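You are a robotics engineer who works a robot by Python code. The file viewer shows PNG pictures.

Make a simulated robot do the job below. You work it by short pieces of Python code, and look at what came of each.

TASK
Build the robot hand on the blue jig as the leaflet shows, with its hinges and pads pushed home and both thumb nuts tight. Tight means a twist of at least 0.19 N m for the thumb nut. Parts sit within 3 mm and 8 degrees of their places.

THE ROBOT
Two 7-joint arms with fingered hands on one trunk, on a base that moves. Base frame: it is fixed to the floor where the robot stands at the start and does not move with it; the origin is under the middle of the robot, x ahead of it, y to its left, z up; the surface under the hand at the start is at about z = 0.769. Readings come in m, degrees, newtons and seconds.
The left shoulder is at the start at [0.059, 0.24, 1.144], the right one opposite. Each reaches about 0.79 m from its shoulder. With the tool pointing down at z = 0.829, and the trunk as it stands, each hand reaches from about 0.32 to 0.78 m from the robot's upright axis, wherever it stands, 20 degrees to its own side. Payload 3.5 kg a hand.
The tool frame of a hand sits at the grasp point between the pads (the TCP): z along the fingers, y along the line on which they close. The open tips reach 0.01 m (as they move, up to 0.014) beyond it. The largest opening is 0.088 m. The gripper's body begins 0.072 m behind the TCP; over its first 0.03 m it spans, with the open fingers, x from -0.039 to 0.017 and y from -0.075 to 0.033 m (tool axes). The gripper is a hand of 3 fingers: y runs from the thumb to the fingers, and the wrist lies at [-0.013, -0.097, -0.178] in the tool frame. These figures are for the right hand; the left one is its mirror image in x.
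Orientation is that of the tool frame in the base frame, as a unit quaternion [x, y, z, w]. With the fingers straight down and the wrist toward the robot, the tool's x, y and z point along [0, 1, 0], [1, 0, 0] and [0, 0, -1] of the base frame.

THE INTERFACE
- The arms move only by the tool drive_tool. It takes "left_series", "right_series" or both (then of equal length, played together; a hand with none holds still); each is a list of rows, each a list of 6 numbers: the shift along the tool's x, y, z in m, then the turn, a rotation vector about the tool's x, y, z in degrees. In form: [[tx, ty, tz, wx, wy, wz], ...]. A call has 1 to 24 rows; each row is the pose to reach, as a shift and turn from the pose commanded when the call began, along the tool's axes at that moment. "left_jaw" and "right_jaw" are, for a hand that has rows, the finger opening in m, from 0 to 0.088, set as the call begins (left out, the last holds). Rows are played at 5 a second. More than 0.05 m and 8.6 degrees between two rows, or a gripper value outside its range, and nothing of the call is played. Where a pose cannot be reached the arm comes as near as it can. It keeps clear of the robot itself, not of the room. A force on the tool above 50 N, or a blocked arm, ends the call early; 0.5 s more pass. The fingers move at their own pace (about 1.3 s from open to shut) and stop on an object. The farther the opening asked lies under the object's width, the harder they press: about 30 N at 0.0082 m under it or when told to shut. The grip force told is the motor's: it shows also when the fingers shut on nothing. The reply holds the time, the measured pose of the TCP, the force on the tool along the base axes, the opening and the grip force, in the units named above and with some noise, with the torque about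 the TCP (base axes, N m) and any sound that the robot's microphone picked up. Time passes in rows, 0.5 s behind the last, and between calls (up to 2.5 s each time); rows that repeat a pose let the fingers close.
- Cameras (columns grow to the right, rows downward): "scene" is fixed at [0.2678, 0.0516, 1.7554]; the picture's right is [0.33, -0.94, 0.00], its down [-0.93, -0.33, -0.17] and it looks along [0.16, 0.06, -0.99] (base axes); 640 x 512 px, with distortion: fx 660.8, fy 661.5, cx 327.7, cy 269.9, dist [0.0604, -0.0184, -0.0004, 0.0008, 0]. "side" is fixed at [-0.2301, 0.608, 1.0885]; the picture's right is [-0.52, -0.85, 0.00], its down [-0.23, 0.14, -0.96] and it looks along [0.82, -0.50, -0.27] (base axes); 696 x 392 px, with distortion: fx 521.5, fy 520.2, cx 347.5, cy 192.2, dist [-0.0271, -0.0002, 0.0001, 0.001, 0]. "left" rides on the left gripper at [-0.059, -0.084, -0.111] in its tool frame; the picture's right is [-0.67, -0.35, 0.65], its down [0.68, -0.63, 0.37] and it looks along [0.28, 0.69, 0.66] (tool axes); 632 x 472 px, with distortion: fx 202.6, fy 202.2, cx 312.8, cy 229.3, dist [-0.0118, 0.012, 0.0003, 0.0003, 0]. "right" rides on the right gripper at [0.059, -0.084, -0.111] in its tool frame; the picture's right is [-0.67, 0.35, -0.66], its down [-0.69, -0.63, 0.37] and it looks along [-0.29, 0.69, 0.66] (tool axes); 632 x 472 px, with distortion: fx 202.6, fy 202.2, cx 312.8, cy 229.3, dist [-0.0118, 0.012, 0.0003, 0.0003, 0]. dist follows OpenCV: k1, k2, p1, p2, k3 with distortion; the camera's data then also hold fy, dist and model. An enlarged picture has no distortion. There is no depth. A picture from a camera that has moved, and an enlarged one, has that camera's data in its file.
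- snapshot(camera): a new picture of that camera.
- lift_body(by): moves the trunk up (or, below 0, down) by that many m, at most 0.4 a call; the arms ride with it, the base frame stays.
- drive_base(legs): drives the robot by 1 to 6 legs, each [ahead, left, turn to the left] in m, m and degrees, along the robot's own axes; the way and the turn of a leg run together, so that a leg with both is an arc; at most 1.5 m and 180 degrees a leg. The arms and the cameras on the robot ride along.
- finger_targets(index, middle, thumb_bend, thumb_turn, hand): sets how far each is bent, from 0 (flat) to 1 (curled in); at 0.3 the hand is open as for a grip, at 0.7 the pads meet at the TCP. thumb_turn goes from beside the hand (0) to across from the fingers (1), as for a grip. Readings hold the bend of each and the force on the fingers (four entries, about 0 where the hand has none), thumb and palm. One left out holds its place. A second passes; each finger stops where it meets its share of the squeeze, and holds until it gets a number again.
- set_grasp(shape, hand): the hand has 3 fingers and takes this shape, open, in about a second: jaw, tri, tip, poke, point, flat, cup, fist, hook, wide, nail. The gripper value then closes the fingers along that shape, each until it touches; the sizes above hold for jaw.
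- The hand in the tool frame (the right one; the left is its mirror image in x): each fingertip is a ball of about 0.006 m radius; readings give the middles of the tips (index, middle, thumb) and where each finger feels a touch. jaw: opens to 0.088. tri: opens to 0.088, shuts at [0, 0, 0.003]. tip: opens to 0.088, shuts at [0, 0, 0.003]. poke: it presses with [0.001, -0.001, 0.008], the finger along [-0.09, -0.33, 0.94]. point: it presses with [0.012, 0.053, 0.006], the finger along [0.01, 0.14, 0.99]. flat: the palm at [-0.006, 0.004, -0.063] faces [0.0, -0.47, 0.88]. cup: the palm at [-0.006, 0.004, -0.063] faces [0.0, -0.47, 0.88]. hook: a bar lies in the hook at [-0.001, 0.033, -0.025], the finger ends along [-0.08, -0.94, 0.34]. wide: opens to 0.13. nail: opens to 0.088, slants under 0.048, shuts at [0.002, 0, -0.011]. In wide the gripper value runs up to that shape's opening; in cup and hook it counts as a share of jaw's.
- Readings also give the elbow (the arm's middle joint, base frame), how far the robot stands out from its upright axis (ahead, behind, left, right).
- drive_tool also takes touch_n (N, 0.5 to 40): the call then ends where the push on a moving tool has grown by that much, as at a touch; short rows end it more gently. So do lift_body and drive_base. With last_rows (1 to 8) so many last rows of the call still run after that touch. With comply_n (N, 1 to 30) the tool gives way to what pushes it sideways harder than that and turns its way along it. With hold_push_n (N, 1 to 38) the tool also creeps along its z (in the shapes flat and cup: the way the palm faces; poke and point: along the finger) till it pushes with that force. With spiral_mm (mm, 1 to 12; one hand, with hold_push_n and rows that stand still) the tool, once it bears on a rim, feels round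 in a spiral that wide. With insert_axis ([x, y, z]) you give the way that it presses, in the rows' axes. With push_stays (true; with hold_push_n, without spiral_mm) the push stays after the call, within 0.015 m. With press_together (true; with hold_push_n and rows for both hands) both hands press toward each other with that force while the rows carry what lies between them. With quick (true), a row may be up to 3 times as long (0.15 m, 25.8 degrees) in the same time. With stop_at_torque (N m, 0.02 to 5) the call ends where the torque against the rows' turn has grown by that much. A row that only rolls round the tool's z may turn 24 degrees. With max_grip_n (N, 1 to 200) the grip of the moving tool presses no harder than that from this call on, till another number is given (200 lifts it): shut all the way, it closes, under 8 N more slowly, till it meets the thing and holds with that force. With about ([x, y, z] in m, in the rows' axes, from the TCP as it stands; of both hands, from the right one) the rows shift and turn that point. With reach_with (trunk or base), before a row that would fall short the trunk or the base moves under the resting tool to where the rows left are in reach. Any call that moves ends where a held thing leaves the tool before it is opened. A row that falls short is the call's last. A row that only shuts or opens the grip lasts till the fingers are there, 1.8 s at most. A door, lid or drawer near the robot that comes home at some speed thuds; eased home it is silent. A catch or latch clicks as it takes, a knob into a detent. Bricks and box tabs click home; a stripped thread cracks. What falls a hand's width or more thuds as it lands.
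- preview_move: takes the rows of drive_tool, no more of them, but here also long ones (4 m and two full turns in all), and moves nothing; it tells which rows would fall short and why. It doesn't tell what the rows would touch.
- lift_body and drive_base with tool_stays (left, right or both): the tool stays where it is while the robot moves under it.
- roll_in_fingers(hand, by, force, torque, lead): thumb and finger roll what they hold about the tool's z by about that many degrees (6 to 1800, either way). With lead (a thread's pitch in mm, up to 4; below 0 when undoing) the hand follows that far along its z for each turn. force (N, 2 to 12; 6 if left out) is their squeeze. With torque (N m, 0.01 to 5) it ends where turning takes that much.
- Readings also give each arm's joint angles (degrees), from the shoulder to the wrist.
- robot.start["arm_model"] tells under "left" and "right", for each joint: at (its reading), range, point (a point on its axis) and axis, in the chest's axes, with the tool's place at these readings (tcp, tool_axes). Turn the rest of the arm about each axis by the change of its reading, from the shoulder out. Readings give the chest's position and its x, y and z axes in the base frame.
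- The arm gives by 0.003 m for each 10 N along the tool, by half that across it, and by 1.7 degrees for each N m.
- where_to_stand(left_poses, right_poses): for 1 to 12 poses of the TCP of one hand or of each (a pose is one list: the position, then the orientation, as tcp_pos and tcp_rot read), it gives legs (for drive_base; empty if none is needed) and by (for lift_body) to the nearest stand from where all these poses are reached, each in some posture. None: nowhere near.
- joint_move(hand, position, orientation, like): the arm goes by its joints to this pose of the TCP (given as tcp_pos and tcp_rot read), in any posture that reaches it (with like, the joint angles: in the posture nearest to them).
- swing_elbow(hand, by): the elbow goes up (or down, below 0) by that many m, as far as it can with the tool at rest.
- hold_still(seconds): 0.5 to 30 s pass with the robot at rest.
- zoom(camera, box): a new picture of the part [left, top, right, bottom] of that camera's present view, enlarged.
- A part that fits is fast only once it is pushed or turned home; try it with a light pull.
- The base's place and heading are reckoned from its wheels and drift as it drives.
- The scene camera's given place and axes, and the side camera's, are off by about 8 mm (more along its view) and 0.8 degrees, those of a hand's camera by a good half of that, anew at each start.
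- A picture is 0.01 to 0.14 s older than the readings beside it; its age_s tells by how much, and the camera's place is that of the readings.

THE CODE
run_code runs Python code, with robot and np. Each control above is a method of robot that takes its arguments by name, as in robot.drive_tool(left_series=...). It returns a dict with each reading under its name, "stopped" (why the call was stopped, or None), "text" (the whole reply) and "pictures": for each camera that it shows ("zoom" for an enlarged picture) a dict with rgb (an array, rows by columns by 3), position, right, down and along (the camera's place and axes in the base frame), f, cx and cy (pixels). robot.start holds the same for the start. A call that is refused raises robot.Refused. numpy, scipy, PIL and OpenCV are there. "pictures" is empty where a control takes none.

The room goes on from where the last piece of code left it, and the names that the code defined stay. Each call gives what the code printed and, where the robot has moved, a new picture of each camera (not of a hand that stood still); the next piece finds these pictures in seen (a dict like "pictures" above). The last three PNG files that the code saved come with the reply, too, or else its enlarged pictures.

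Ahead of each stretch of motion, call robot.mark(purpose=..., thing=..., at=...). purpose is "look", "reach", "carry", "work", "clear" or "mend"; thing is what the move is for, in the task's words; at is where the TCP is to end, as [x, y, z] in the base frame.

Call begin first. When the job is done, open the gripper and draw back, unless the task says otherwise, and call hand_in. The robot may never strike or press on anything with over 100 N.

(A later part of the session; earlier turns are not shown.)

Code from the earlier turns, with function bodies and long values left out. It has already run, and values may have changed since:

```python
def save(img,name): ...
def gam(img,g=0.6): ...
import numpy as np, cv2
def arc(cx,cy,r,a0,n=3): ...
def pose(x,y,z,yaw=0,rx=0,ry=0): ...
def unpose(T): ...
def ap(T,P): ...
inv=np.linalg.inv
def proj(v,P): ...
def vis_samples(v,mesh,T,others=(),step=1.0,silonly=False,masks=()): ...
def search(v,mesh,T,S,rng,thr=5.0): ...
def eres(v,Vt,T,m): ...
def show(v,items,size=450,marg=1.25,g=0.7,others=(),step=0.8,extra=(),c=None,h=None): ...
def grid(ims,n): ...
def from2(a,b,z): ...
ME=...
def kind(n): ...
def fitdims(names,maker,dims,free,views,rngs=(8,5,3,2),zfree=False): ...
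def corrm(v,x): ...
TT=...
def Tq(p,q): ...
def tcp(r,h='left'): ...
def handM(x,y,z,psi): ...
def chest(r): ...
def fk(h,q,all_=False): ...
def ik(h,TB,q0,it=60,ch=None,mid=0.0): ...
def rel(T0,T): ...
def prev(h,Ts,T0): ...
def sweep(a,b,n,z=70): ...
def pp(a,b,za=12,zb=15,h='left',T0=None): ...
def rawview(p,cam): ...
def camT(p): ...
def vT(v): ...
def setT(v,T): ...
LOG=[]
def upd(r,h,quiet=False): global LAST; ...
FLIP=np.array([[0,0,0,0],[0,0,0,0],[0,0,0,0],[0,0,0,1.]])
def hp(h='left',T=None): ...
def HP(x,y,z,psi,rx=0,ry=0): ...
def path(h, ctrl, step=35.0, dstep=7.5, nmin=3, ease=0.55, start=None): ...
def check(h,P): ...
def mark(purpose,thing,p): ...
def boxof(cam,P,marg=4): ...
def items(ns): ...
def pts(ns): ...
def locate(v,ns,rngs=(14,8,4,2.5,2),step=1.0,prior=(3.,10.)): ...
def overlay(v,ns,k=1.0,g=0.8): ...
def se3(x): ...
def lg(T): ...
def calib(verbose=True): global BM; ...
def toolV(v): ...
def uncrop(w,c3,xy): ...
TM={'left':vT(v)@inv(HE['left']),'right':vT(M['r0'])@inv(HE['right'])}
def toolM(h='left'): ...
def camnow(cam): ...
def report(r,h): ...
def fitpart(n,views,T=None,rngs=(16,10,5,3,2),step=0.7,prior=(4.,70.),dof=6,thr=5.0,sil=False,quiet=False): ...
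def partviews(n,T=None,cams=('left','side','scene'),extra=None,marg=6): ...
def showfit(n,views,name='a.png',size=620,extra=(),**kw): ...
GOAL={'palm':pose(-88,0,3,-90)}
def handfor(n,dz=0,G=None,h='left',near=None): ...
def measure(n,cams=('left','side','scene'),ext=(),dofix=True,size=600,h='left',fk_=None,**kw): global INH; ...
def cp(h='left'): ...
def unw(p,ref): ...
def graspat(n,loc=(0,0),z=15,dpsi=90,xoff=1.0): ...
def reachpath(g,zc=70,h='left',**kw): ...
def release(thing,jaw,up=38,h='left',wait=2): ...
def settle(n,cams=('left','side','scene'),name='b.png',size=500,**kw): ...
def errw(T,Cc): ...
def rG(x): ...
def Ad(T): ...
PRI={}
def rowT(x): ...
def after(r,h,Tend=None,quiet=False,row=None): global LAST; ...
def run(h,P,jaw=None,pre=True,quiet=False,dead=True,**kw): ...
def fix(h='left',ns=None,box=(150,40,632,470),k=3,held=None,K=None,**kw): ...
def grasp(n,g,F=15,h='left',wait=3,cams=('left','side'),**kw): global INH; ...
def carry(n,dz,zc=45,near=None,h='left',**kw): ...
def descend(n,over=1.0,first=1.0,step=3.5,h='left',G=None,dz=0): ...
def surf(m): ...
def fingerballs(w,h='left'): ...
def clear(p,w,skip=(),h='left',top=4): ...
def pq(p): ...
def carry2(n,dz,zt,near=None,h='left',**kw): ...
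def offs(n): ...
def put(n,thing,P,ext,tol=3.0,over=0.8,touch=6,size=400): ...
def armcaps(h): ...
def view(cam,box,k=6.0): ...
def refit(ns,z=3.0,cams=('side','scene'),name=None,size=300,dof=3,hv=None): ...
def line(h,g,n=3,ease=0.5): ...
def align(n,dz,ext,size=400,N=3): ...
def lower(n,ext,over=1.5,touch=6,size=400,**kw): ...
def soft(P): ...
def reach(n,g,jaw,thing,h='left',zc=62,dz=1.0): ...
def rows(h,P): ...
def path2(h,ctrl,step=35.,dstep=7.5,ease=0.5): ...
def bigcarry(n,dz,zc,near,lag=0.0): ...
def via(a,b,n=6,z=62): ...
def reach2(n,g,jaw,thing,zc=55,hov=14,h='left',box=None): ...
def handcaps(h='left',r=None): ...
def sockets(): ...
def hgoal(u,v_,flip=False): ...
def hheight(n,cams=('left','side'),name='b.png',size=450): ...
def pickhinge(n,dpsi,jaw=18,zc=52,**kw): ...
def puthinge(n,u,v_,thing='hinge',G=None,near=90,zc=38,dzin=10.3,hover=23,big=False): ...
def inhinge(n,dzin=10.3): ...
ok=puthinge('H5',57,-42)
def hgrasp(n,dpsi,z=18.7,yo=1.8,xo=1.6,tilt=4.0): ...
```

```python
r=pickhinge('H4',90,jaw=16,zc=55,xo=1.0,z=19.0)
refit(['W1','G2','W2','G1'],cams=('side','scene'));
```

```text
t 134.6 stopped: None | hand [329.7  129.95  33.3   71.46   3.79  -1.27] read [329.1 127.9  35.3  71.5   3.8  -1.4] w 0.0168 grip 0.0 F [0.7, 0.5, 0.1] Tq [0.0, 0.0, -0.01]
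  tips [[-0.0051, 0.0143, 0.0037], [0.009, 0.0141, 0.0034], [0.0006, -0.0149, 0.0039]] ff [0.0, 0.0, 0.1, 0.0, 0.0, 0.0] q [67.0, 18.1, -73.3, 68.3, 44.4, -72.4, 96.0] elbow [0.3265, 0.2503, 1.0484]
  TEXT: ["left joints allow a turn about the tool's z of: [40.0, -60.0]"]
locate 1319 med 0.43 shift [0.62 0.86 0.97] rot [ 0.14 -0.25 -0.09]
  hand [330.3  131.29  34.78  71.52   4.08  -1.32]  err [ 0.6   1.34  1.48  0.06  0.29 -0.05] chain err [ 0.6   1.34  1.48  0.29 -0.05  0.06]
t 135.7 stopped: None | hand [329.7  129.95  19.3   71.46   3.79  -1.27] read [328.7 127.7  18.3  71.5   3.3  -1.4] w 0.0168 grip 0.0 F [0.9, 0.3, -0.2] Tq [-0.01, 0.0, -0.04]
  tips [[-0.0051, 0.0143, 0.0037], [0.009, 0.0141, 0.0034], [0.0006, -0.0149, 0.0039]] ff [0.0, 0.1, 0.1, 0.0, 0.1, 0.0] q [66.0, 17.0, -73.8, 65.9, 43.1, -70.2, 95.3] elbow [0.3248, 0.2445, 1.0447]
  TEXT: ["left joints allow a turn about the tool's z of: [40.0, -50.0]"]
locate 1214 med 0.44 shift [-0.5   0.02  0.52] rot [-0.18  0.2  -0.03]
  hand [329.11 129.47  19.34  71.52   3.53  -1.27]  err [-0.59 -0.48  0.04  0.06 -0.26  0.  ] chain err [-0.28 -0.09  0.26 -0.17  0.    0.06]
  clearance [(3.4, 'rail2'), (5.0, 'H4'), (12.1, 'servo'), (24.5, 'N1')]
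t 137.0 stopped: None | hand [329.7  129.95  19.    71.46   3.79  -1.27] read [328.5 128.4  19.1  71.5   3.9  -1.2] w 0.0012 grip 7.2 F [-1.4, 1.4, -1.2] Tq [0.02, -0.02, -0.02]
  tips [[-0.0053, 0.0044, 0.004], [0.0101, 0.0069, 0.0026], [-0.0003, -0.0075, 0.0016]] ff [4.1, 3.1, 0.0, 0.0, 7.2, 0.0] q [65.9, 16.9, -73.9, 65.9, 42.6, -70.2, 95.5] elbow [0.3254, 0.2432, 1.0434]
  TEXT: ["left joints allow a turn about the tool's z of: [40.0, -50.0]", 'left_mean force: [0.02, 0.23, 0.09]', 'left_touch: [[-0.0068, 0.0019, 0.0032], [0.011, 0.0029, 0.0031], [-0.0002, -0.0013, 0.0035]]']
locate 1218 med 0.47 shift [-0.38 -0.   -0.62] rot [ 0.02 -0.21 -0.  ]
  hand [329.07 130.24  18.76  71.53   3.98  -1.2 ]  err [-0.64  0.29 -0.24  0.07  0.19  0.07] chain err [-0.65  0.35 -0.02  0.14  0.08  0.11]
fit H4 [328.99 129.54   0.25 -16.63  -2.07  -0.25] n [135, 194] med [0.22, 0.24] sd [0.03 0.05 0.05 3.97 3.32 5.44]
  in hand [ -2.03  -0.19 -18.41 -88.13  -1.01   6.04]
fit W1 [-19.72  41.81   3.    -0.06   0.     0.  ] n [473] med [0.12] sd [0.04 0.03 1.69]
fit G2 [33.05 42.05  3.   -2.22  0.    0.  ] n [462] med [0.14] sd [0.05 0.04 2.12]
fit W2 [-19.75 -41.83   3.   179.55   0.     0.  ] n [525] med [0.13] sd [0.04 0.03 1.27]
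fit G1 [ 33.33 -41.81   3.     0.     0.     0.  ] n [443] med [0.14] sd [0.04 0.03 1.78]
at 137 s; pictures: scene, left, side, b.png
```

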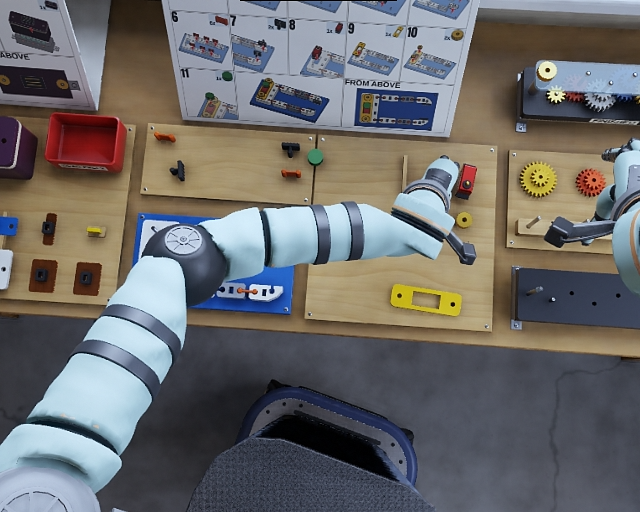

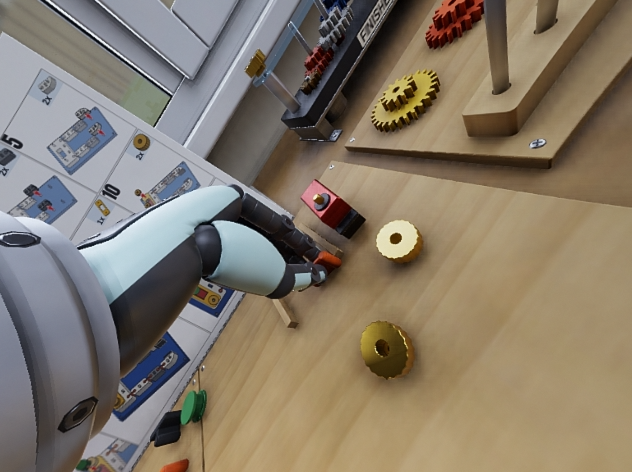

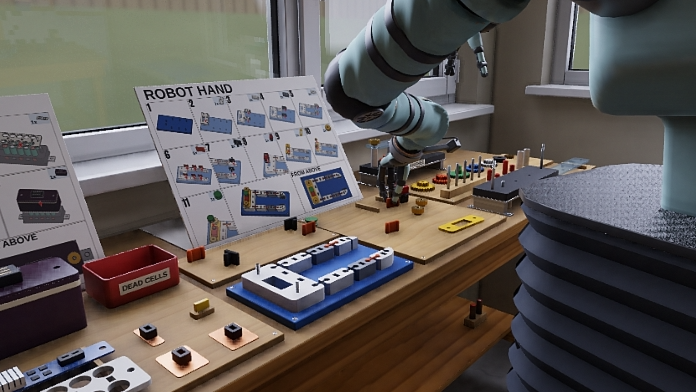

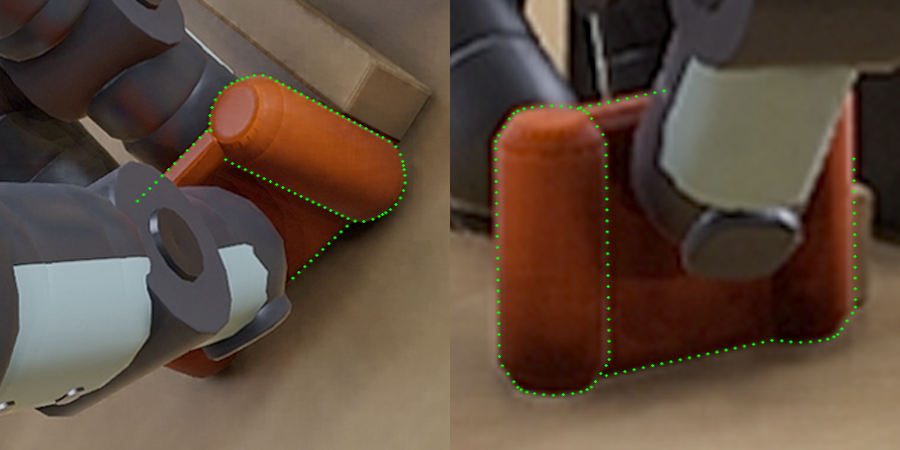

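```python
ok=puthinge('H4',9,42,dzin=10.8); print(ok)
```

```text
sockets W1 [-1.72 41.8 ] G2 [20.06 42.56] dist 21.79 yaw 2.0
t 141.0 stopped: None | hand [ 9.31 42.26 44.52 90.13  6.04  1.03] read [ 6.3 41.2 44.8 90.3  5.7  1.3] w 0.0 grip 7.6 F [0.0, 0.8, 0.4] Tq [0.01, 0.02, -0.01]
  tips [[-0.0051, 0.0057, 0.0037], [0.009, 0.0059, 0.0025], [-0.0006, -0.0071, 0.0035]] ff [5.0, 3.1, 0.1, 0.0, 7.6, 0.0] q [39.9, 70.0, -69.9, 126.3, 36.2, -88.3, 124.7] elbow [0.1824, 0.4994, 1.0944]
  TEXT: ["left joints allow a turn about the tool's z of: [330.0, -90.0]", 'left_touch: [[-0.0063, 0.0007, 0.0025], [0.0106, 0.0026, 0.003], [0.0003, -0.0022, 0.0034]]']
locate 3107 med 0.31 shift [-2.29  2.05  1.07] rot [-0.35  0.    0.28]
  hand [ 6.37 43.68 45.4  90.18  5.72  1.34]  err [-2.93  1.43  0.88  0.05 -0.32  0.32] chain err [-2.93  1.43  0.88 -0.32  0.31  0.07]
fit H4 [ 5.94 43.66 26.68  5.62 -0.63  0.75] n [126, 185] med [0.21, 0.24] sd [0.03 0.04 0.05 3.61 3.37 4.12]
  in hand [ -1.89  -0.   -18.63 -84.61  -0.57   6.35]
  offset [-3.22  1.48 23.68  3.62 -0.63  0.75]
NOT LOWERED
False
at 141 s; pictures: scene, left, side, a.png
```

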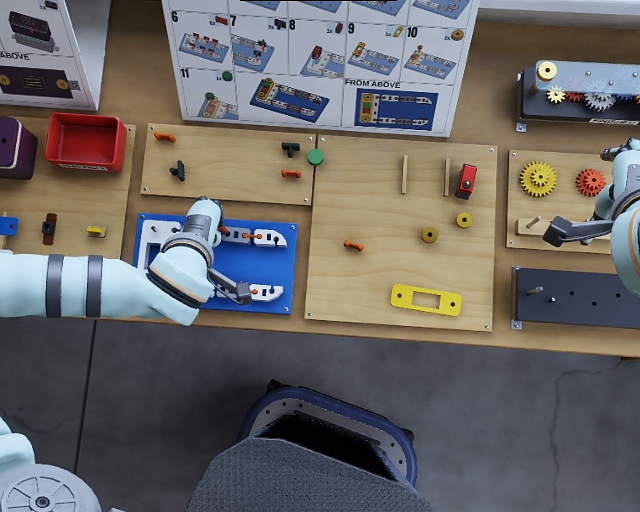

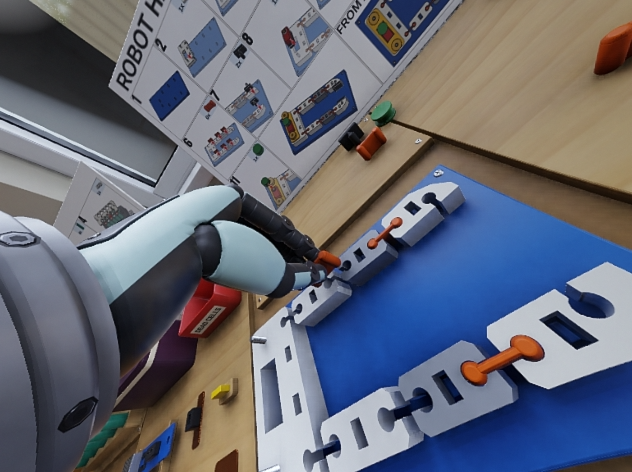

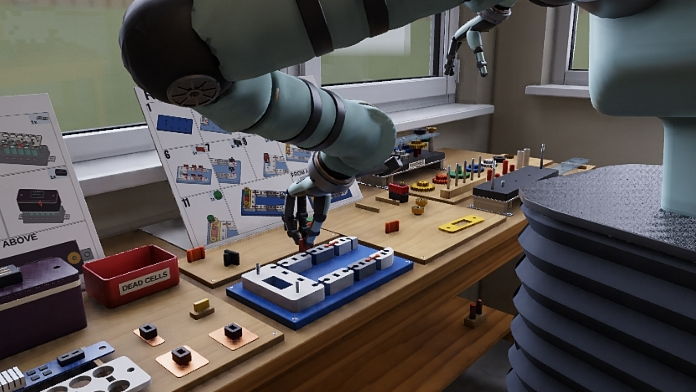

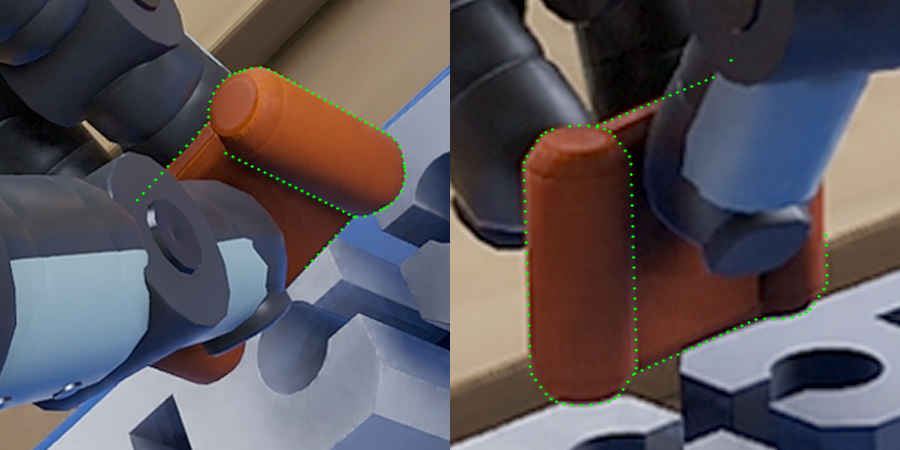

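```python
def alignh(n,dz=20.3,N=3):
    run('left',line('left',handfor(n,dz),N)); measure(n,cams=('left','side'),size=450,step=0.5); e=offs(n); print('  offset',e.round(2)); return e
e=alignh('H4')
if np.linalg.norm(e[:2])<1.8 and abs(e[3])<3: print(inhinge('H4',10.8))
```

```text
t 142.1 stopped: None | hand [ 9.34 41.98 42.03 86.61  6.37  0.2 ] read [11.2 38.1 41.6 86.5  6.5 -0. ] w 0.0 grip 7.1 F [-0.1, 0.6, -0.5] Tq [-0.05, 0.02, 0.05]
  tips [[-0.0051, 0.0057, 0.0037], [0.009, 0.0059, 0.0025], [-0.0006, -0.0071, 0.0035]] ff [5.0, 3.2, 0.0, 0.0, 7.8, 0.0] q [39.1, 70.8, -70.7, 126.5, 31.6, -83.4, 122.1] elbow [0.1814, 0.4992, 1.0946]
  TEXT: ["left joints allow a turn about the tool's z of: [320.0, -100.0]", 'left_touch: [[-0.0057, 0.0011, 0.0029], [0.0098, 0.0025, 0.0031], [0.0001, -0.003, 0.0022]]']
locate 3288 med 0.32 shift [ 0.98 -1.25 -0.38] rot [ 0.24 -0.02 -0.03]
  hand [10.71 41.16 41.87 86.48  6.55  0.09]  err [ 1.37 -0.82 -0.16 -0.13  0.18 -0.1 ] chain err [-0.18 -0.12  0.13  0.01  0.08 -0.07]
fit H4 [10.59 41.4  23.14  2.06  0.26 -0.18] n [128, 168] med [0.18, 0.22] sd [0.03 0.04 0.05 3.7  3.6  4.68]
  in hand [ -1.91  -0.03 -18.64 -84.41  -0.66   6.26]
  offset [ 1.42 -0.78 20.14  0.06  0.26 -0.18]
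t 143.3 stopped: None | hand [ 9.35 42.03 32.53 86.41  6.29  0.27] read [ 9.  39.8 34.1 86.5  6.5 -0. ] w 0.0 grip 8.0 F [0.3, -0.2, -0.4] Tq [-0.03, 0.02, 0.04]
  tips [[-0.0051, 0.0057, 0.0037], [0.009, 0.0059, 0.0025], [-0.0006, -0.0071, 0.0035]] ff [5.1, 3.2, 0.0, 0.0, 7.8, 0.0] q [38.3, 69.9, -71.1, 125.0, 29.9, -82.2, 122.0] elbow [0.1786, 0.5009, 1.087]
  TEXT: ["left joints allow a turn about the tool's z of: [320.0, -100.0]", 'left_touch: [[-0.006, 0.0008, 0.0023], [0.0097, 0.0016, 0.0037], [-0.0001, -0.0031, 0.0034]]']
locate 3053 med 0.33 shift [-0.08 -0.78  0.47] rot [ 0.18 -0.09 -0.31]
  hand [ 9.52 41.59 33.21 86.52  6.54  0.03]  err [ 0.17 -0.44  0.67  0.11  0.26 -0.24] chain err [-0.39 -0.32  0.8   0.21 -0.16  0.08]
fit H4 [ 9.59 41.71 14.58  1.06  0.12 -0.52] n [73, 84] med [0.14, 0.2] sd [ 0.09  0.08  0.08 11.52  7.07 10.98]
  in hand [ -1.99  -0.2  -18.52 -85.44  -0.94   6.38]
  offset [ 0.42 -0.46 11.58 -0.94  0.12 -0.52]
True
at 143 s; pictures: scene, left, side, a.png
```

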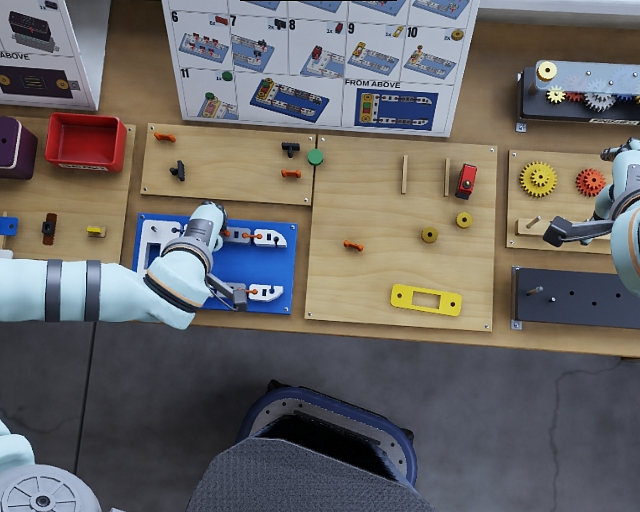

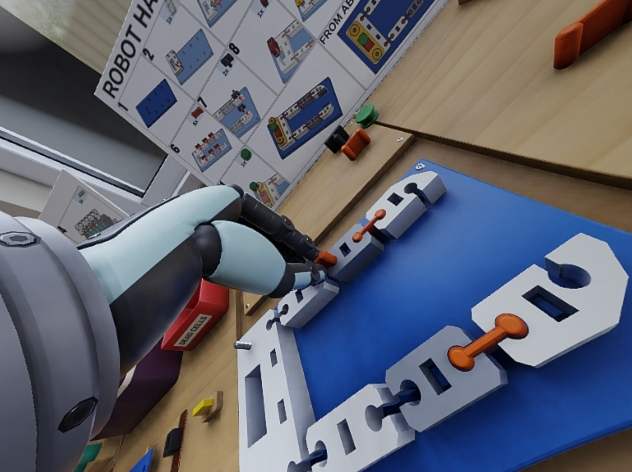

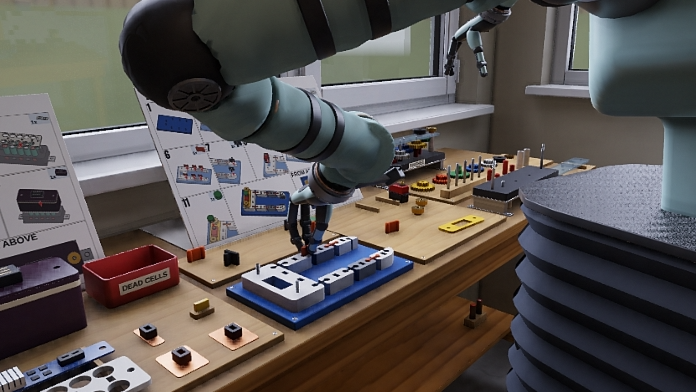

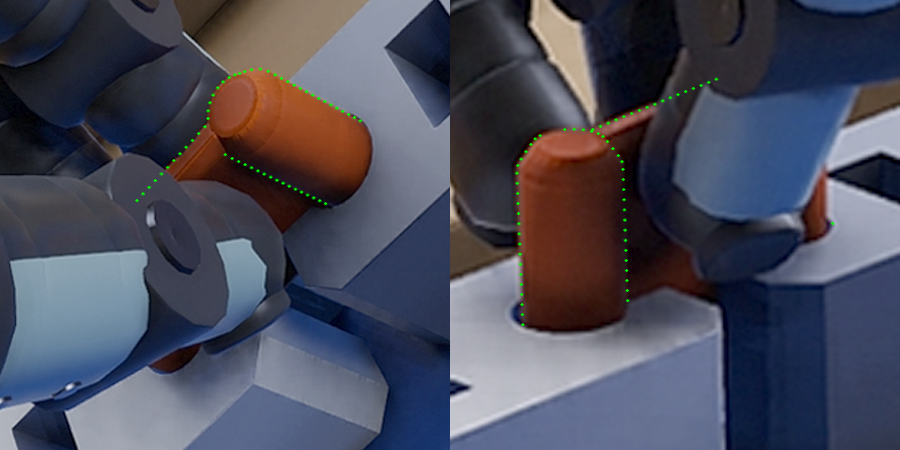

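```python
_fix=fix
def fix(h='left',**kw):
    row=LOG[-1][5] if len(LOG[-1])>5 else None
    if 'K' not in kw and PRI[h][3] and row is not None and np.linalg.norm(row[:3])>0.07: kw['K']=0.5
    return _fix(h,**kw)
def letgo(n,thing='hinge',jaw=16,up=18):
    release(thing,jaw,up=up); fix(held=n); hheight(n,size=300,name='c.png'); return offs(n)[2]
dz=letgo('H4')
r=pickhinge('H3',90,jaw=16)
ok=puthinge('H3',9,-42,dzin=10.8); print(ok)
```

```text
t 145.8 stopped: None | hand [ 9.47 41.72 51.01 86.49  6.47  0.1 ] read [ 6.7 38.  51.1 86.5  6.  -0.1] w 0.0138 grip 0.1 F [-0.7, -0.3, -0.6] Tq [0.06, -0.02, -0.01]
  tips [[-0.005, 0.0139, 0.0042], [0.0087, 0.0139, 0.0032], [0.0006, -0.0143, 0.0033]] ff [0.0, 0.0, 0.0, 0.1, 0.1, 0.1] q [39.4, 72.1, -69.7, 127.7, 33.5, -83.3, 121.3] elbow [0.1768, 0.5019, 1.1001]
  TEXT: ["left joints allow a turn about the tool's z of: [320.0, -90.0]"]
locate 3345 med 0.35 shift [-1.43  0.14 -0.17] rot [-0.24  0.32 -0.  ]
  hand [ 8.16 41.16 50.08 86.53  6.08  0.  ]  err [-1.31 -0.56 -0.93  0.04 -0.39 -0.1 ] chain err [-1.7  -0.68 -0.42 -0.29 -0.17  0.07]
fit H4 [ 9.46 42.68  3.06  0.88  2.68  0.52] n [53, 82] med [0.14, 0.31] sd [ 0.1   0.13  0.09 16.02  8.23  7.54]
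  offset [ 0.29  0.5   0.06 -1.12  2.68  0.52]
t 148.8 stopped: None | hand [211.64  40.88  33.    76.88   3.9   -0.91] read [210.4  39.2  34.3  77.    3.8  -1.1] w 0.0138 grip 0.1 F [1.0, -0.5, -0.4] Tq [-0.03, 0.0, 0.02]
  tips [[-0.005, 0.0139, 0.0042], [0.0087, 0.0139, 0.0032], [0.0006, -0.0143, 0.0033]] ff [0.0, 0.1, 0.1, 0.0, 0.1, 0.0] q [53.5, 37.9, -73.9, 107.5, 42.6, -95.4, 118.0] elbow [0.2804, 0.365, 1.0291]
  TEXT: ["left joints allow a turn about the tool's z of: [70.0, -70.0]"]
locate 2558 med 0.45 shift [-1.29  0.14  0.91] rot [-0.11  0.03 -0.12]
  hand [210.21  40.78  33.73  77.02   3.82  -0.95]  err [-1.43 -0.09  0.73  0.14 -0.08 -0.05] chain err [-1.43 -0.09  0.73 -0.08 -0.06  0.14]
t 150.1 stopped: None | hand [211.64  40.88  19.    76.88   3.9   -0.91] read [211.2  39.1  19.6  77.    3.8  -1.1] w 0.0138 grip 0.0 F [0.2, -0.2, 0.6] Tq [0.03, 0.02, -0.01]
  tips [[-0.005, 0.0139, 0.0042], [0.0087, 0.0139, 0.0032], [0.0006, -0.0143, 0.0033]] ff [0.0, 0.0, 0.0, 0.1, 0.1, 0.0] q [52.7, 36.7, -74.7, 105.0, 40.3, -93.1, 117.5] elbow [0.2787, 0.3611, 1.0206]
  TEXT: ["left joints allow a turn about the tool's z of: [360.0, -80.0]"]
locate 2358 med 0.47 shift [0.66 0.55 0.73] rot [-0.15  0.12 -0.12]
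  hand [212.22  41.05  19.38  77.01   3.73  -0.98]  err [ 0.58  0.17  0.38  0.13 -0.17 -0.07] chain err [ 0.04  0.11  0.63 -0.2  -0.1   0.18]
  clearance [(4.0, 'H3'), (80.6, 'N1')]
t 151.3 stopped: None | hand [211.64  40.88  18.7   76.88   3.9   -0.91] read [212.2  39.4  18.1  77.    3.8  -1.1] w 0.0007 grip 5.1 F [-0.5, 0.0, 0.6] Tq [0.0, 0.03, 0.02]
  tips [[-0.0052, 0.0046, 0.0034], [0.0084, 0.0065, 0.0031], [0.0002, -0.0071, 0.002]] ff [4.2, 3.1, 0.1, 0.1, 6.8, 0.1] q [52.6, 36.8, -74.8, 105.1, 40.2, -93.1, 117.5] elbow [0.2787, 0.3611, 1.0206]
  TEXT: ["left joints allow a turn about the tool's z of: [360.0, -80.0]", 'left_mean force: [-0.37, 0.16, 0.46]', 'left_touch: [[-0.0077, 0.0021, 0.0029], [0.0105, 0.0031, 0.0036], [-0.0006, -0.0029, 0.0022]]']
locate 2277 med 0.46 shift [0.34 0.23 0.16] rot [-0.15  0.14 -0.13]
  hand [211.92  40.68  18.47  77.01   3.71  -0.99]  err [ 0.28 -0.19 -0.23  0.13 -0.19 -0.08] chain err [ 0.14 -0.17  0.19 -0.31 -0.15  0.25]
fit H3 [209.26  40.17   0.73 -15.33  -1.46   2.26] n [119, 184] med [0.17, 0.26] sd [0.03 0.05 0.05 4.01 3.26 4.97]
  in hand [ -2.28   2.51 -17.62 -92.4    2.01   5.76]
sockets W2 [ -1.75 -41.97] G1 [ 20.33 -41.81] dist 22.09 yaw 0.41
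t 154.7 stopped: None | hand [ 11.15 -41.31  43.84  92.81   5.86  -1.72] read [ 10.3 -43.2  43.5  92.6   5.7  -1.8] w 0.0008 grip 5.0 F [0.3, -0.7, 0.0] Tq [0.03, -0.02, -0.01]
  tips [[-0.005, 0.0054, 0.0031], [0.0101, 0.0065, 0.0036], [-0.0009, -0.0072, 0.0021]] ff [3.4, 2.4, 0.0, 0.0, 5.0, 0.0] q [31.5, 69.0, -73.2, 138.8, 30.5, -102.1, 139.2] elbow [0.1547, 0.4989, 1.068]
  TEXT: ["left joints allow a turn about the tool's z of: [320.0, -80.0]", 'left_touch: [[-0.0075, 0.0016, 0.0025], [0.0103, 0.002, 0.0032], [0.0004, -0.0032, 0.003]]']
locate 2520 med 0.33 shift [-0.45 -0.05  0.37] rot [-0.03  0.27  0.15]
  hand [ 11.1  -41.57  43.78  92.63   5.61  -1.79]  err [-0.05 -0.26 -0.06 -0.19 -0.24 -0.07] chain err [-0.05 -0.26 -0.06 -0.24 -0.05 -0.2 ]
fit H3 [ 11.39 -41.93  26.81   3.42  -1.    -5.06] n [118, 187] med [0.15, 0.18] sd [0.04 0.03 0.04 3.29 3.45 4.5 ]
  in hand [ -2.01   0.33 -16.85 -88.94  -2.98   6.74]
  offset [ 2.1  -0.04 23.81  3.01 -1.   -5.06]
t 156.4 stopped: None | hand [ 10.5  -41.89  30.73  89.35   6.78   2.9 ] read [ 10.8 -43.6  33.3  89.2   6.6   2.9] w 0.001 grip 7.9 F [0.4, 0.3, 1.8] Tq [0.02, 0.01, -0.02]
  tips [[-0.005, 0.0054, 0.0031], [0.0086, 0.0057, 0.0038], [-0.0002, -0.0073, 0.0018]] ff [3.6, 2.7, 0.0, 0.0, 7.4, 0.0] q [31.5, 66.1, -74.9, 136.5, 29.5, -105.1, 135.5] elbow [0.1604, 0.4929, 1.0571]
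  TEXT: ["left joints allow a turn about the tool's z of: [320.0, -90.0]", 'left_touch: [[-0.0073, 0.0025, 0.0019], [0.0104, 0.0014, 0.0032], [-0.0005, -0.0045, 0.0051]]']
locate 2330 med 0.37 shift [ 0.13 -0.31  0.75] rot [0.02 0.14 0.12]
  hand [ 10.86 -42.25  31.27  89.21   6.66   2.89]  err [ 0.36 -0.36  0.54 -0.14 -0.12 -0.01] chain err [ 0.36 -0.5   0.5  -0.22 -0.02 -0.22]
fit H3 [  9.66 -42.19  14.37   0.08  -0.23   0.24] n [68, 106] med [0.15, 0.2] sd [ 0.1   0.08  0.07 10.53  7.06 10.07]
  in hand [ -1.91   0.32 -16.84 -89.15  -2.74   6.86]
  offset [ 0.37 -0.3  11.37 -0.33 -0.23  0.24]
True
at 156 s; pictures: scene, left, side, c.png, b.png, a.png
```

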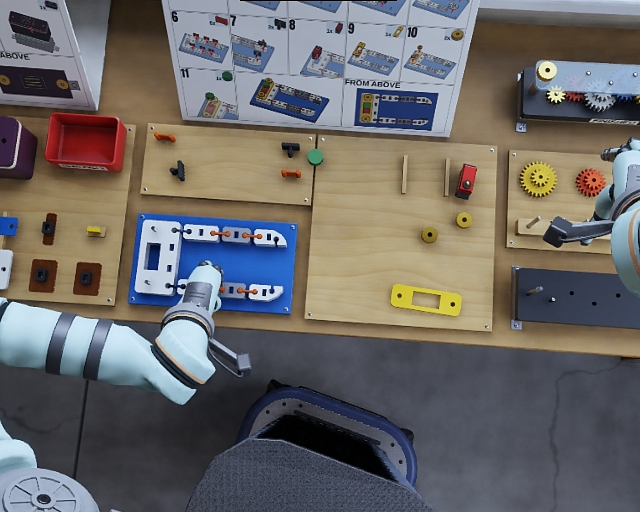

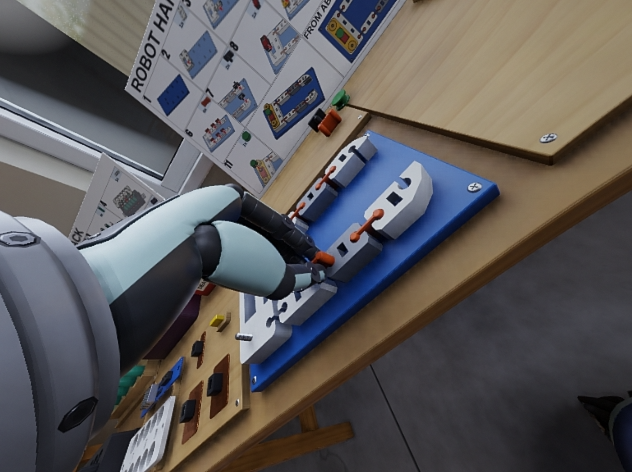

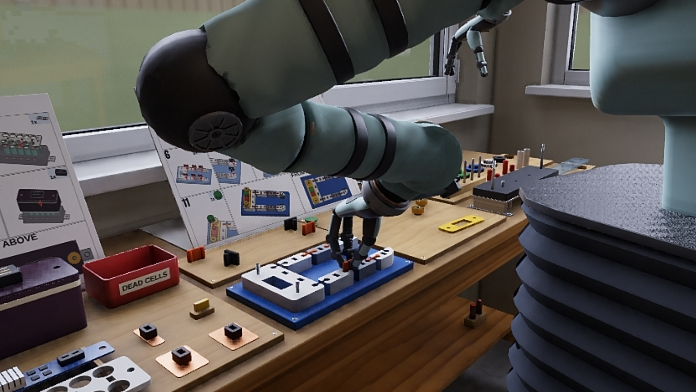

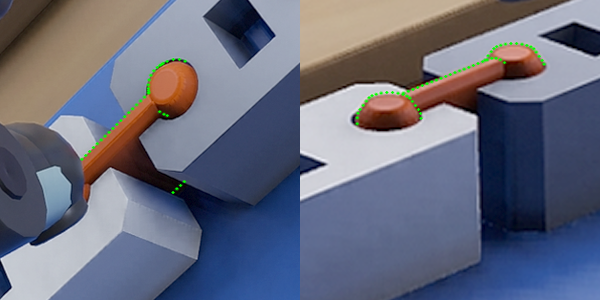

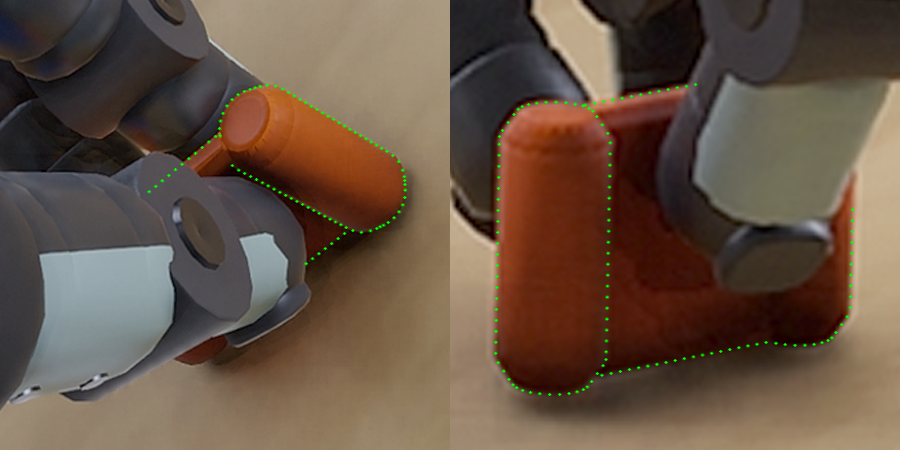

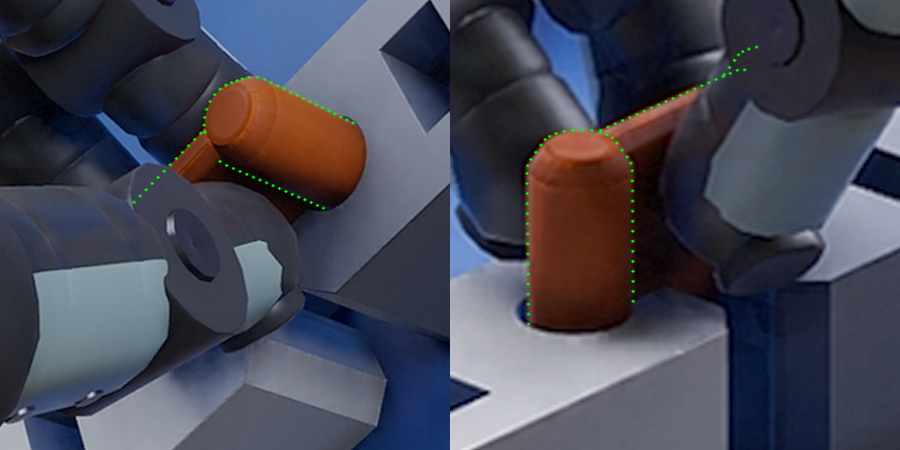

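```python
dz=letgo('H3')
g=hgrasp('H2',90,z=19.2,yo=0.8,tilt=5.5); print(clear(g,13.5))
reach2('H2',g+[0,0,0.3,0,0,0],13.5,'hinge',zc=52,hov=13)
vs=view('side',boxof('side',pts(['H2','P2']),10)); save(gam(cv2.resize(vs['rgb'],None,fx=1.5,fy=1.5,interpolation=cv2.INTER_CUBIC),0.55),'a.png')
```

```text
t 158.6 stopped: None | hand [ 10.75 -42.14  49.11  89.25   6.7    2.89] read [ 10.2 -43.1  49.4  89.2   6.6   2.9] w 0.0163 grip 0.0 F [0.3, -0.8, -0.4] Tq [-0.01, -0.02, 0.02]
  tips [[-0.0043, 0.0142, 0.0028], [0.0094, 0.0147, 0.0036], [0.0003, -0.0156, 0.0027]] ff [0.0, 0.0, 0.1, 0.0, 0.0, 0.0] q [31.8, 67.5, -72.9, 139.3, 32.6, -107.2, 135.4] elbow [0.161, 0.4994, 1.0652]
  TEXT: ["left joints allow a turn about the tool's z of: [100.0, -80.0]"]
locate 2426 med 0.35 shift [-0.33  0.71 -1.21] rot [-0.04  0.1   0.04]
  hand [ 10.5  -41.57  47.7   89.22   6.59   2.88]  err [-0.25  0.57 -1.41 -0.04 -0.1  -0.02] chain err [-0.02  0.2  -1.15 -0.26 -0.03 -0.19]
fit H3 [  9.59 -42.32   2.98   3.28  -0.19   0.05] n [51, 85] med [0.16, 0.28] sd [0.09 0.1  0.08 9.24 7.05 7.2 ]
  offset [ 0.3  -0.43 -0.02  2.87 -0.19  0.05]
[(2.2, 'P2'), (3.9, 'H2'), (14.5, 'Sp'), (60.2, 'T2')]
t 160.9 stopped: None | hand [108.75 146.42  32.5   90.81   5.5    0.08] read [108.1 144.9  31.8  90.5   5.4   0.2] w 0.0121 grip 0.0 F [0.0, -0.2, 0.2] Tq [-0.02, -0.05, 0.0]
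  tips [[-0.0044, 0.0128, 0.0033], [0.0099, 0.0122, 0.0034], [-0.0004, -0.0129, 0.0031]] ff [0.1, 0.0, 0.0, 0.0, 0.0, 0.0] q [52.5, 48.7, -68.6, 97.6, 42.5, -83.4, 113.5] elbow [0.2663, 0.4142, 1.0525]
  TEXT: ["left joints allow a turn about the tool's z of: [60.0, -100.0]"]
locate 774 med 0.3 shift [ 0.55 -0.53  0.08] rot [0.12 0.08 0.42]
  hand [109.51 146.13  32.67  90.43   5.41   0.27]  err [ 0.76 -0.3   0.17 -0.38 -0.09  0.19] chain err [ 0.76 -0.3   0.17 -0.09  0.22 -0.37]
t 162.2 stopped: None | hand [108.75 146.42  19.5   90.81   5.5    0.08] read [108.3 143.8  20.4  90.9   5.3  -0.3] w 0.0121 grip 0.1 F [-0.4, -0.2, -0.6] Tq [0.02, -0.01, 0.04]
  tips [[-0.0044, 0.0128, 0.0033], [0.0099, 0.0122, 0.0034], [-0.0004, -0.0129, 0.0031]] ff [0.1, 0.0, 0.0, 0.0, 0.0, 0.0] q [52.4, 48.1, -70.0, 95.9, 40.9, -81.5, 114.6] elbow [0.2669, 0.4084, 1.0508]
  TEXT: ["left joints allow a turn about the tool's z of: [60.0, -100.0]"]
locate 687 med 0.3 shift [0.25 0.06 0.47] rot [-0.03  0.02 -0.27]
  hand [109.07 146.39  19.83  91.     5.55  -0.11]  err [ 0.32 -0.03  0.33  0.19  0.05 -0.19] chain err [ 0.54 -0.14  0.42  0.01 -0.11  0.03]
  clearance [(2.7, 'P2'), (3.9, 'H2'), (14.7, 'Sp'), (60.5, 'T2')]
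at 162 s; pictures: scene, left, side, c.png, a.png
```

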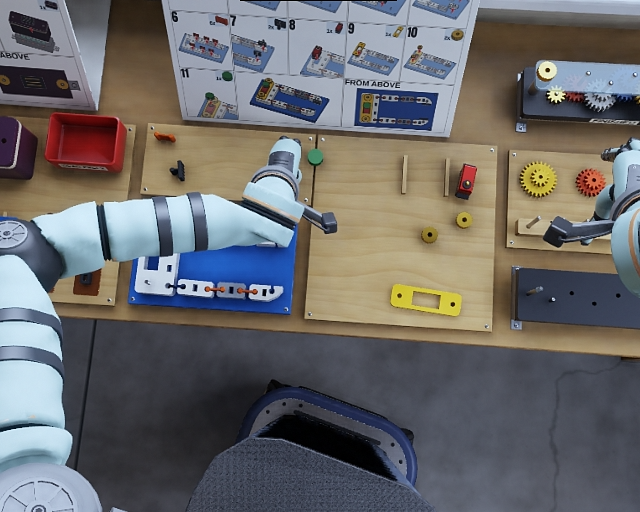

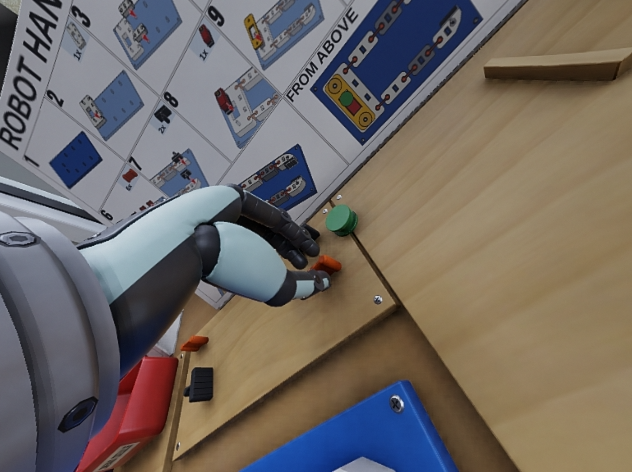

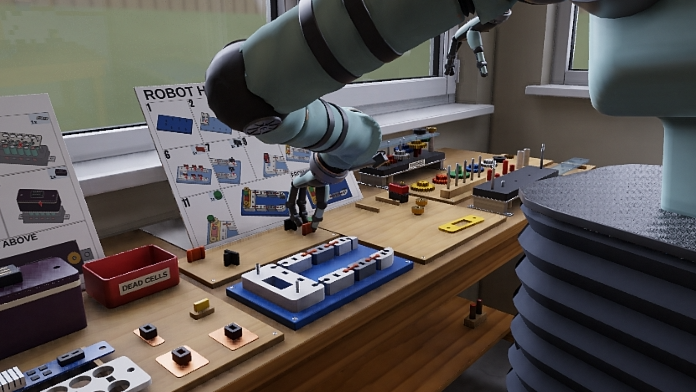

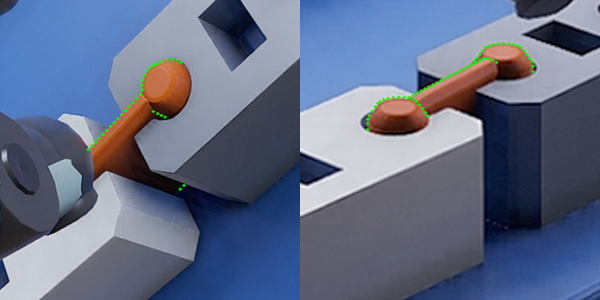

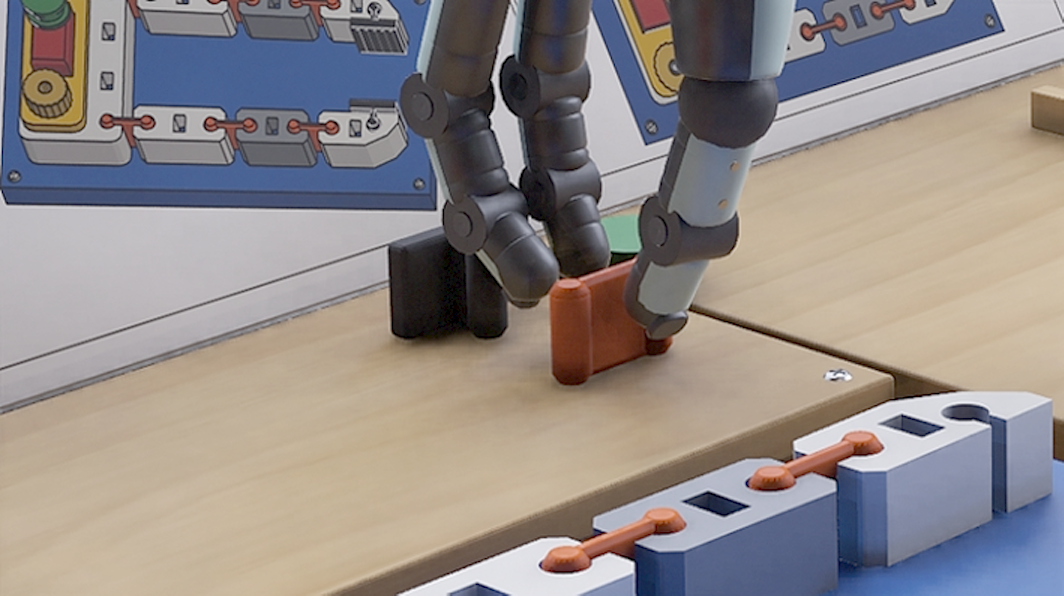

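```python
g=hgrasp('H2',90,z=18.9,yo=1.6,tilt=5.5)
r=grasp('H2',g,F=7.5,wait=4,rngs=(14,9,5,3,2),step=0.5)
refit(['W2','palm','W1'],cams=('side','scene'))
GOAL['H2']=hgoal(-49,-42)
for zc in (38,28): print(zc,check('left',soft(carry('H2',23,zc=zc,near=90))))
```

```text
t 163.4 stopped: None | hand [108.74 147.22  18.9   90.81   5.5    0.08] read [108.7 146.1  18.6  90.9   5.3  -0.3] w 0.0015 grip 6.2 F [-0.3, -0.6, 0.5] Tq [-0.01, -0.01, -0.03]
  tips [[-0.0036, 0.0069, 0.0035], [0.0084, 0.0081, 0.0031], [-0.0014, -0.0047, 0.0022]] ff [4.2, 2.9, 0.0, 0.1, 6.8, 0.0] q [52.3, 48.1, -70.0, 95.7, 40.8, -81.1, 114.4] elbow [0.2669, 0.4084, 1.0508]
  TEXT: ["left joints allow a turn about the tool's z of: [60.0, -100.0]", 'left_mean force: [0.1, 0.06, 0.37]', 'left_touch: [[-0.0059, 0.0024, 0.0031], [0.0095, 0.0044, 0.0027], [0.0, -0.0008, 0.0031]]']
locate 592 med 0.28 shift [-0.03  0.5  -0.46] rot [-0.05  0.04 -0.27]
  hand [108.78 147.56  18.24  91.     5.52  -0.11]  err [ 0.04  0.34 -0.66  0.19  0.02 -0.19] chain err [ 0.43  0.22 -0.39  0.01 -0.25  0.16]
fit H2 [107.01 144.94   0.72  -8.35  -6.01   0.85] n [18, 153] med [0.47, 0.27] sd [ 0.16  0.14  0.1  11.86  9.36 16.88]
  in hand [ -4.26   1.88 -17.18 -99.39   1.17  11.51]
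fit W2 [-19.91 -42.18   3.   178.39   0.     0.  ] n [497, 672] med [0.21, 0.14] sd [0.02 0.01 0.68]
fit palm [-87.93   0.38   3.   -90.42   0.     0.  ] n [1313, 430] med [0.26, 0.12] sd [0.02 0.02 0.43]
fit W1 [-19.68  41.82   3.    -0.06   0.     0.  ] n [448] med [0.14] sd [0.04 0.03 1.77]
sockets palm [-60.23 -41.82] W2 [-37.9  -41.67] dist 22.33 yaw 0.38
38 every row is in reach
28 every row is in reach
at 163 s; pictures: scene, left, side, b.png
```

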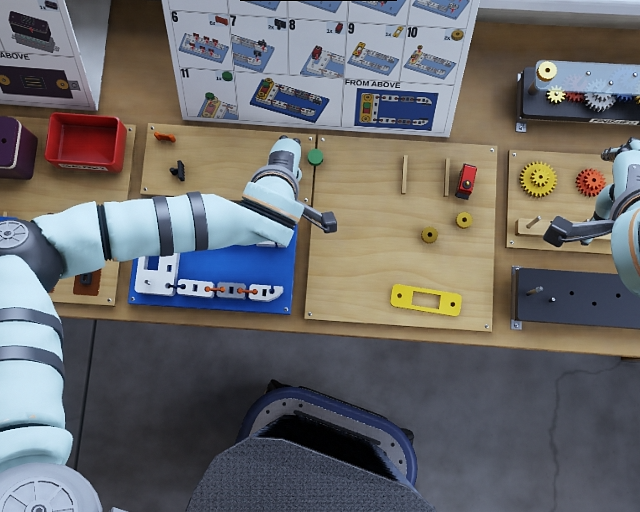

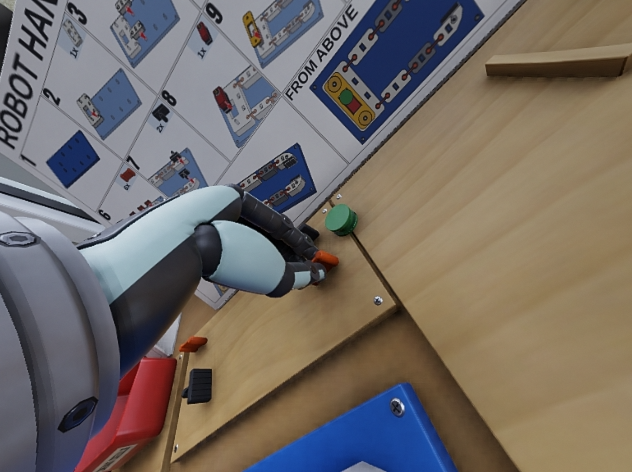

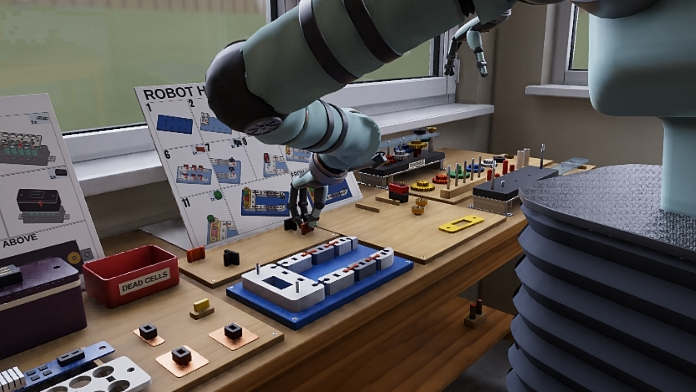

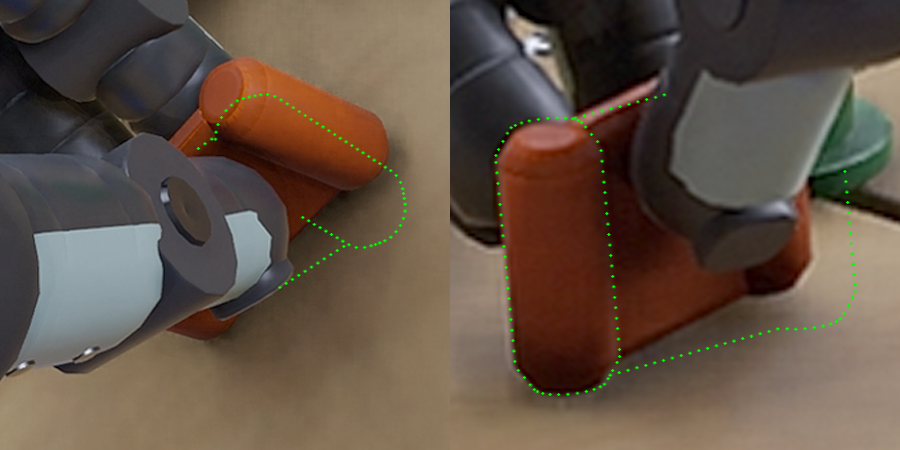

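```python
def score(n,views,T):
    mesh=ME[kind(n)]; oth=[(ME[kind(m)],TT[m]) for m in TT if m!=n]; out=[]
    for w in views:
        S=vis_samples(w,mesh,T,oth,0.6)
        if len(S[0])>3:
            m=search(w,mesh,T,S,2.5); e=eres(w,mesh.V,T,m)/np.maximum(m['w'],1e-3); out.append((np.exp(-0.5*(e/0.9)**2)*m['w']).sum()/len(S[0]))
    return out
_fitpart=fitpart
def fitpart(n,views,T=None,tries=12,**kw):
    T0=TT[n].copy() if T is None else T; q=kw.pop('quiet',False)
    Tb=_fitpart(n,views,T0,quiet=True,**kw); sb=score(n,views,Tb); rng_=np.random.default_rng(0); Cn=pose(*ME[kind(n)].c)
    if kw.get('dof',6)==6:
        for i in range(tries):
            if min(sb)>0.55: break
            x=rng_.normal(size=6)*[1.5,1.8,0.7,50,40,90]; Tn=_fitpart(n,views,T0@Cn@se3(x)@inv(Cn),quiet=True,**kw); s_=score(n,views,Tn)
            if np.mean(s_)>np.mean(sb): Tb,sb=Tn,s_
    kw['rngs']=(3,2); Tb=_fitpart(n,views,Tb,quiet=q,**kw)
    if not q: print('  score',np.round(sb,2))
    return Tb
vv=partviews('H2',cams=('left','side'),marg=10)
TT['H2']=fitpart('H2',vv,pose(107.2,146.5,0.3,1),rngs=(14,9,5,3,2),step=0.5); showfit('H2',vv,'b.png',450); INH=inv(TM['left'])@TT['H2']; print(unpose(FLIP@INH).round(2))
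```

```text
fit H2 [108.63 148.84   0.93   1.94   0.57  -3.72] n [117, 181] med [0.13, 0.34] sd [0.04 0.05 0.06 3.63 4.11 5.77]
  score [0.86 0.72]
[ -0.39   0.19 -17.36 -88.89  -3.52   5.  ]
at 163 s; pictures: b.png
```

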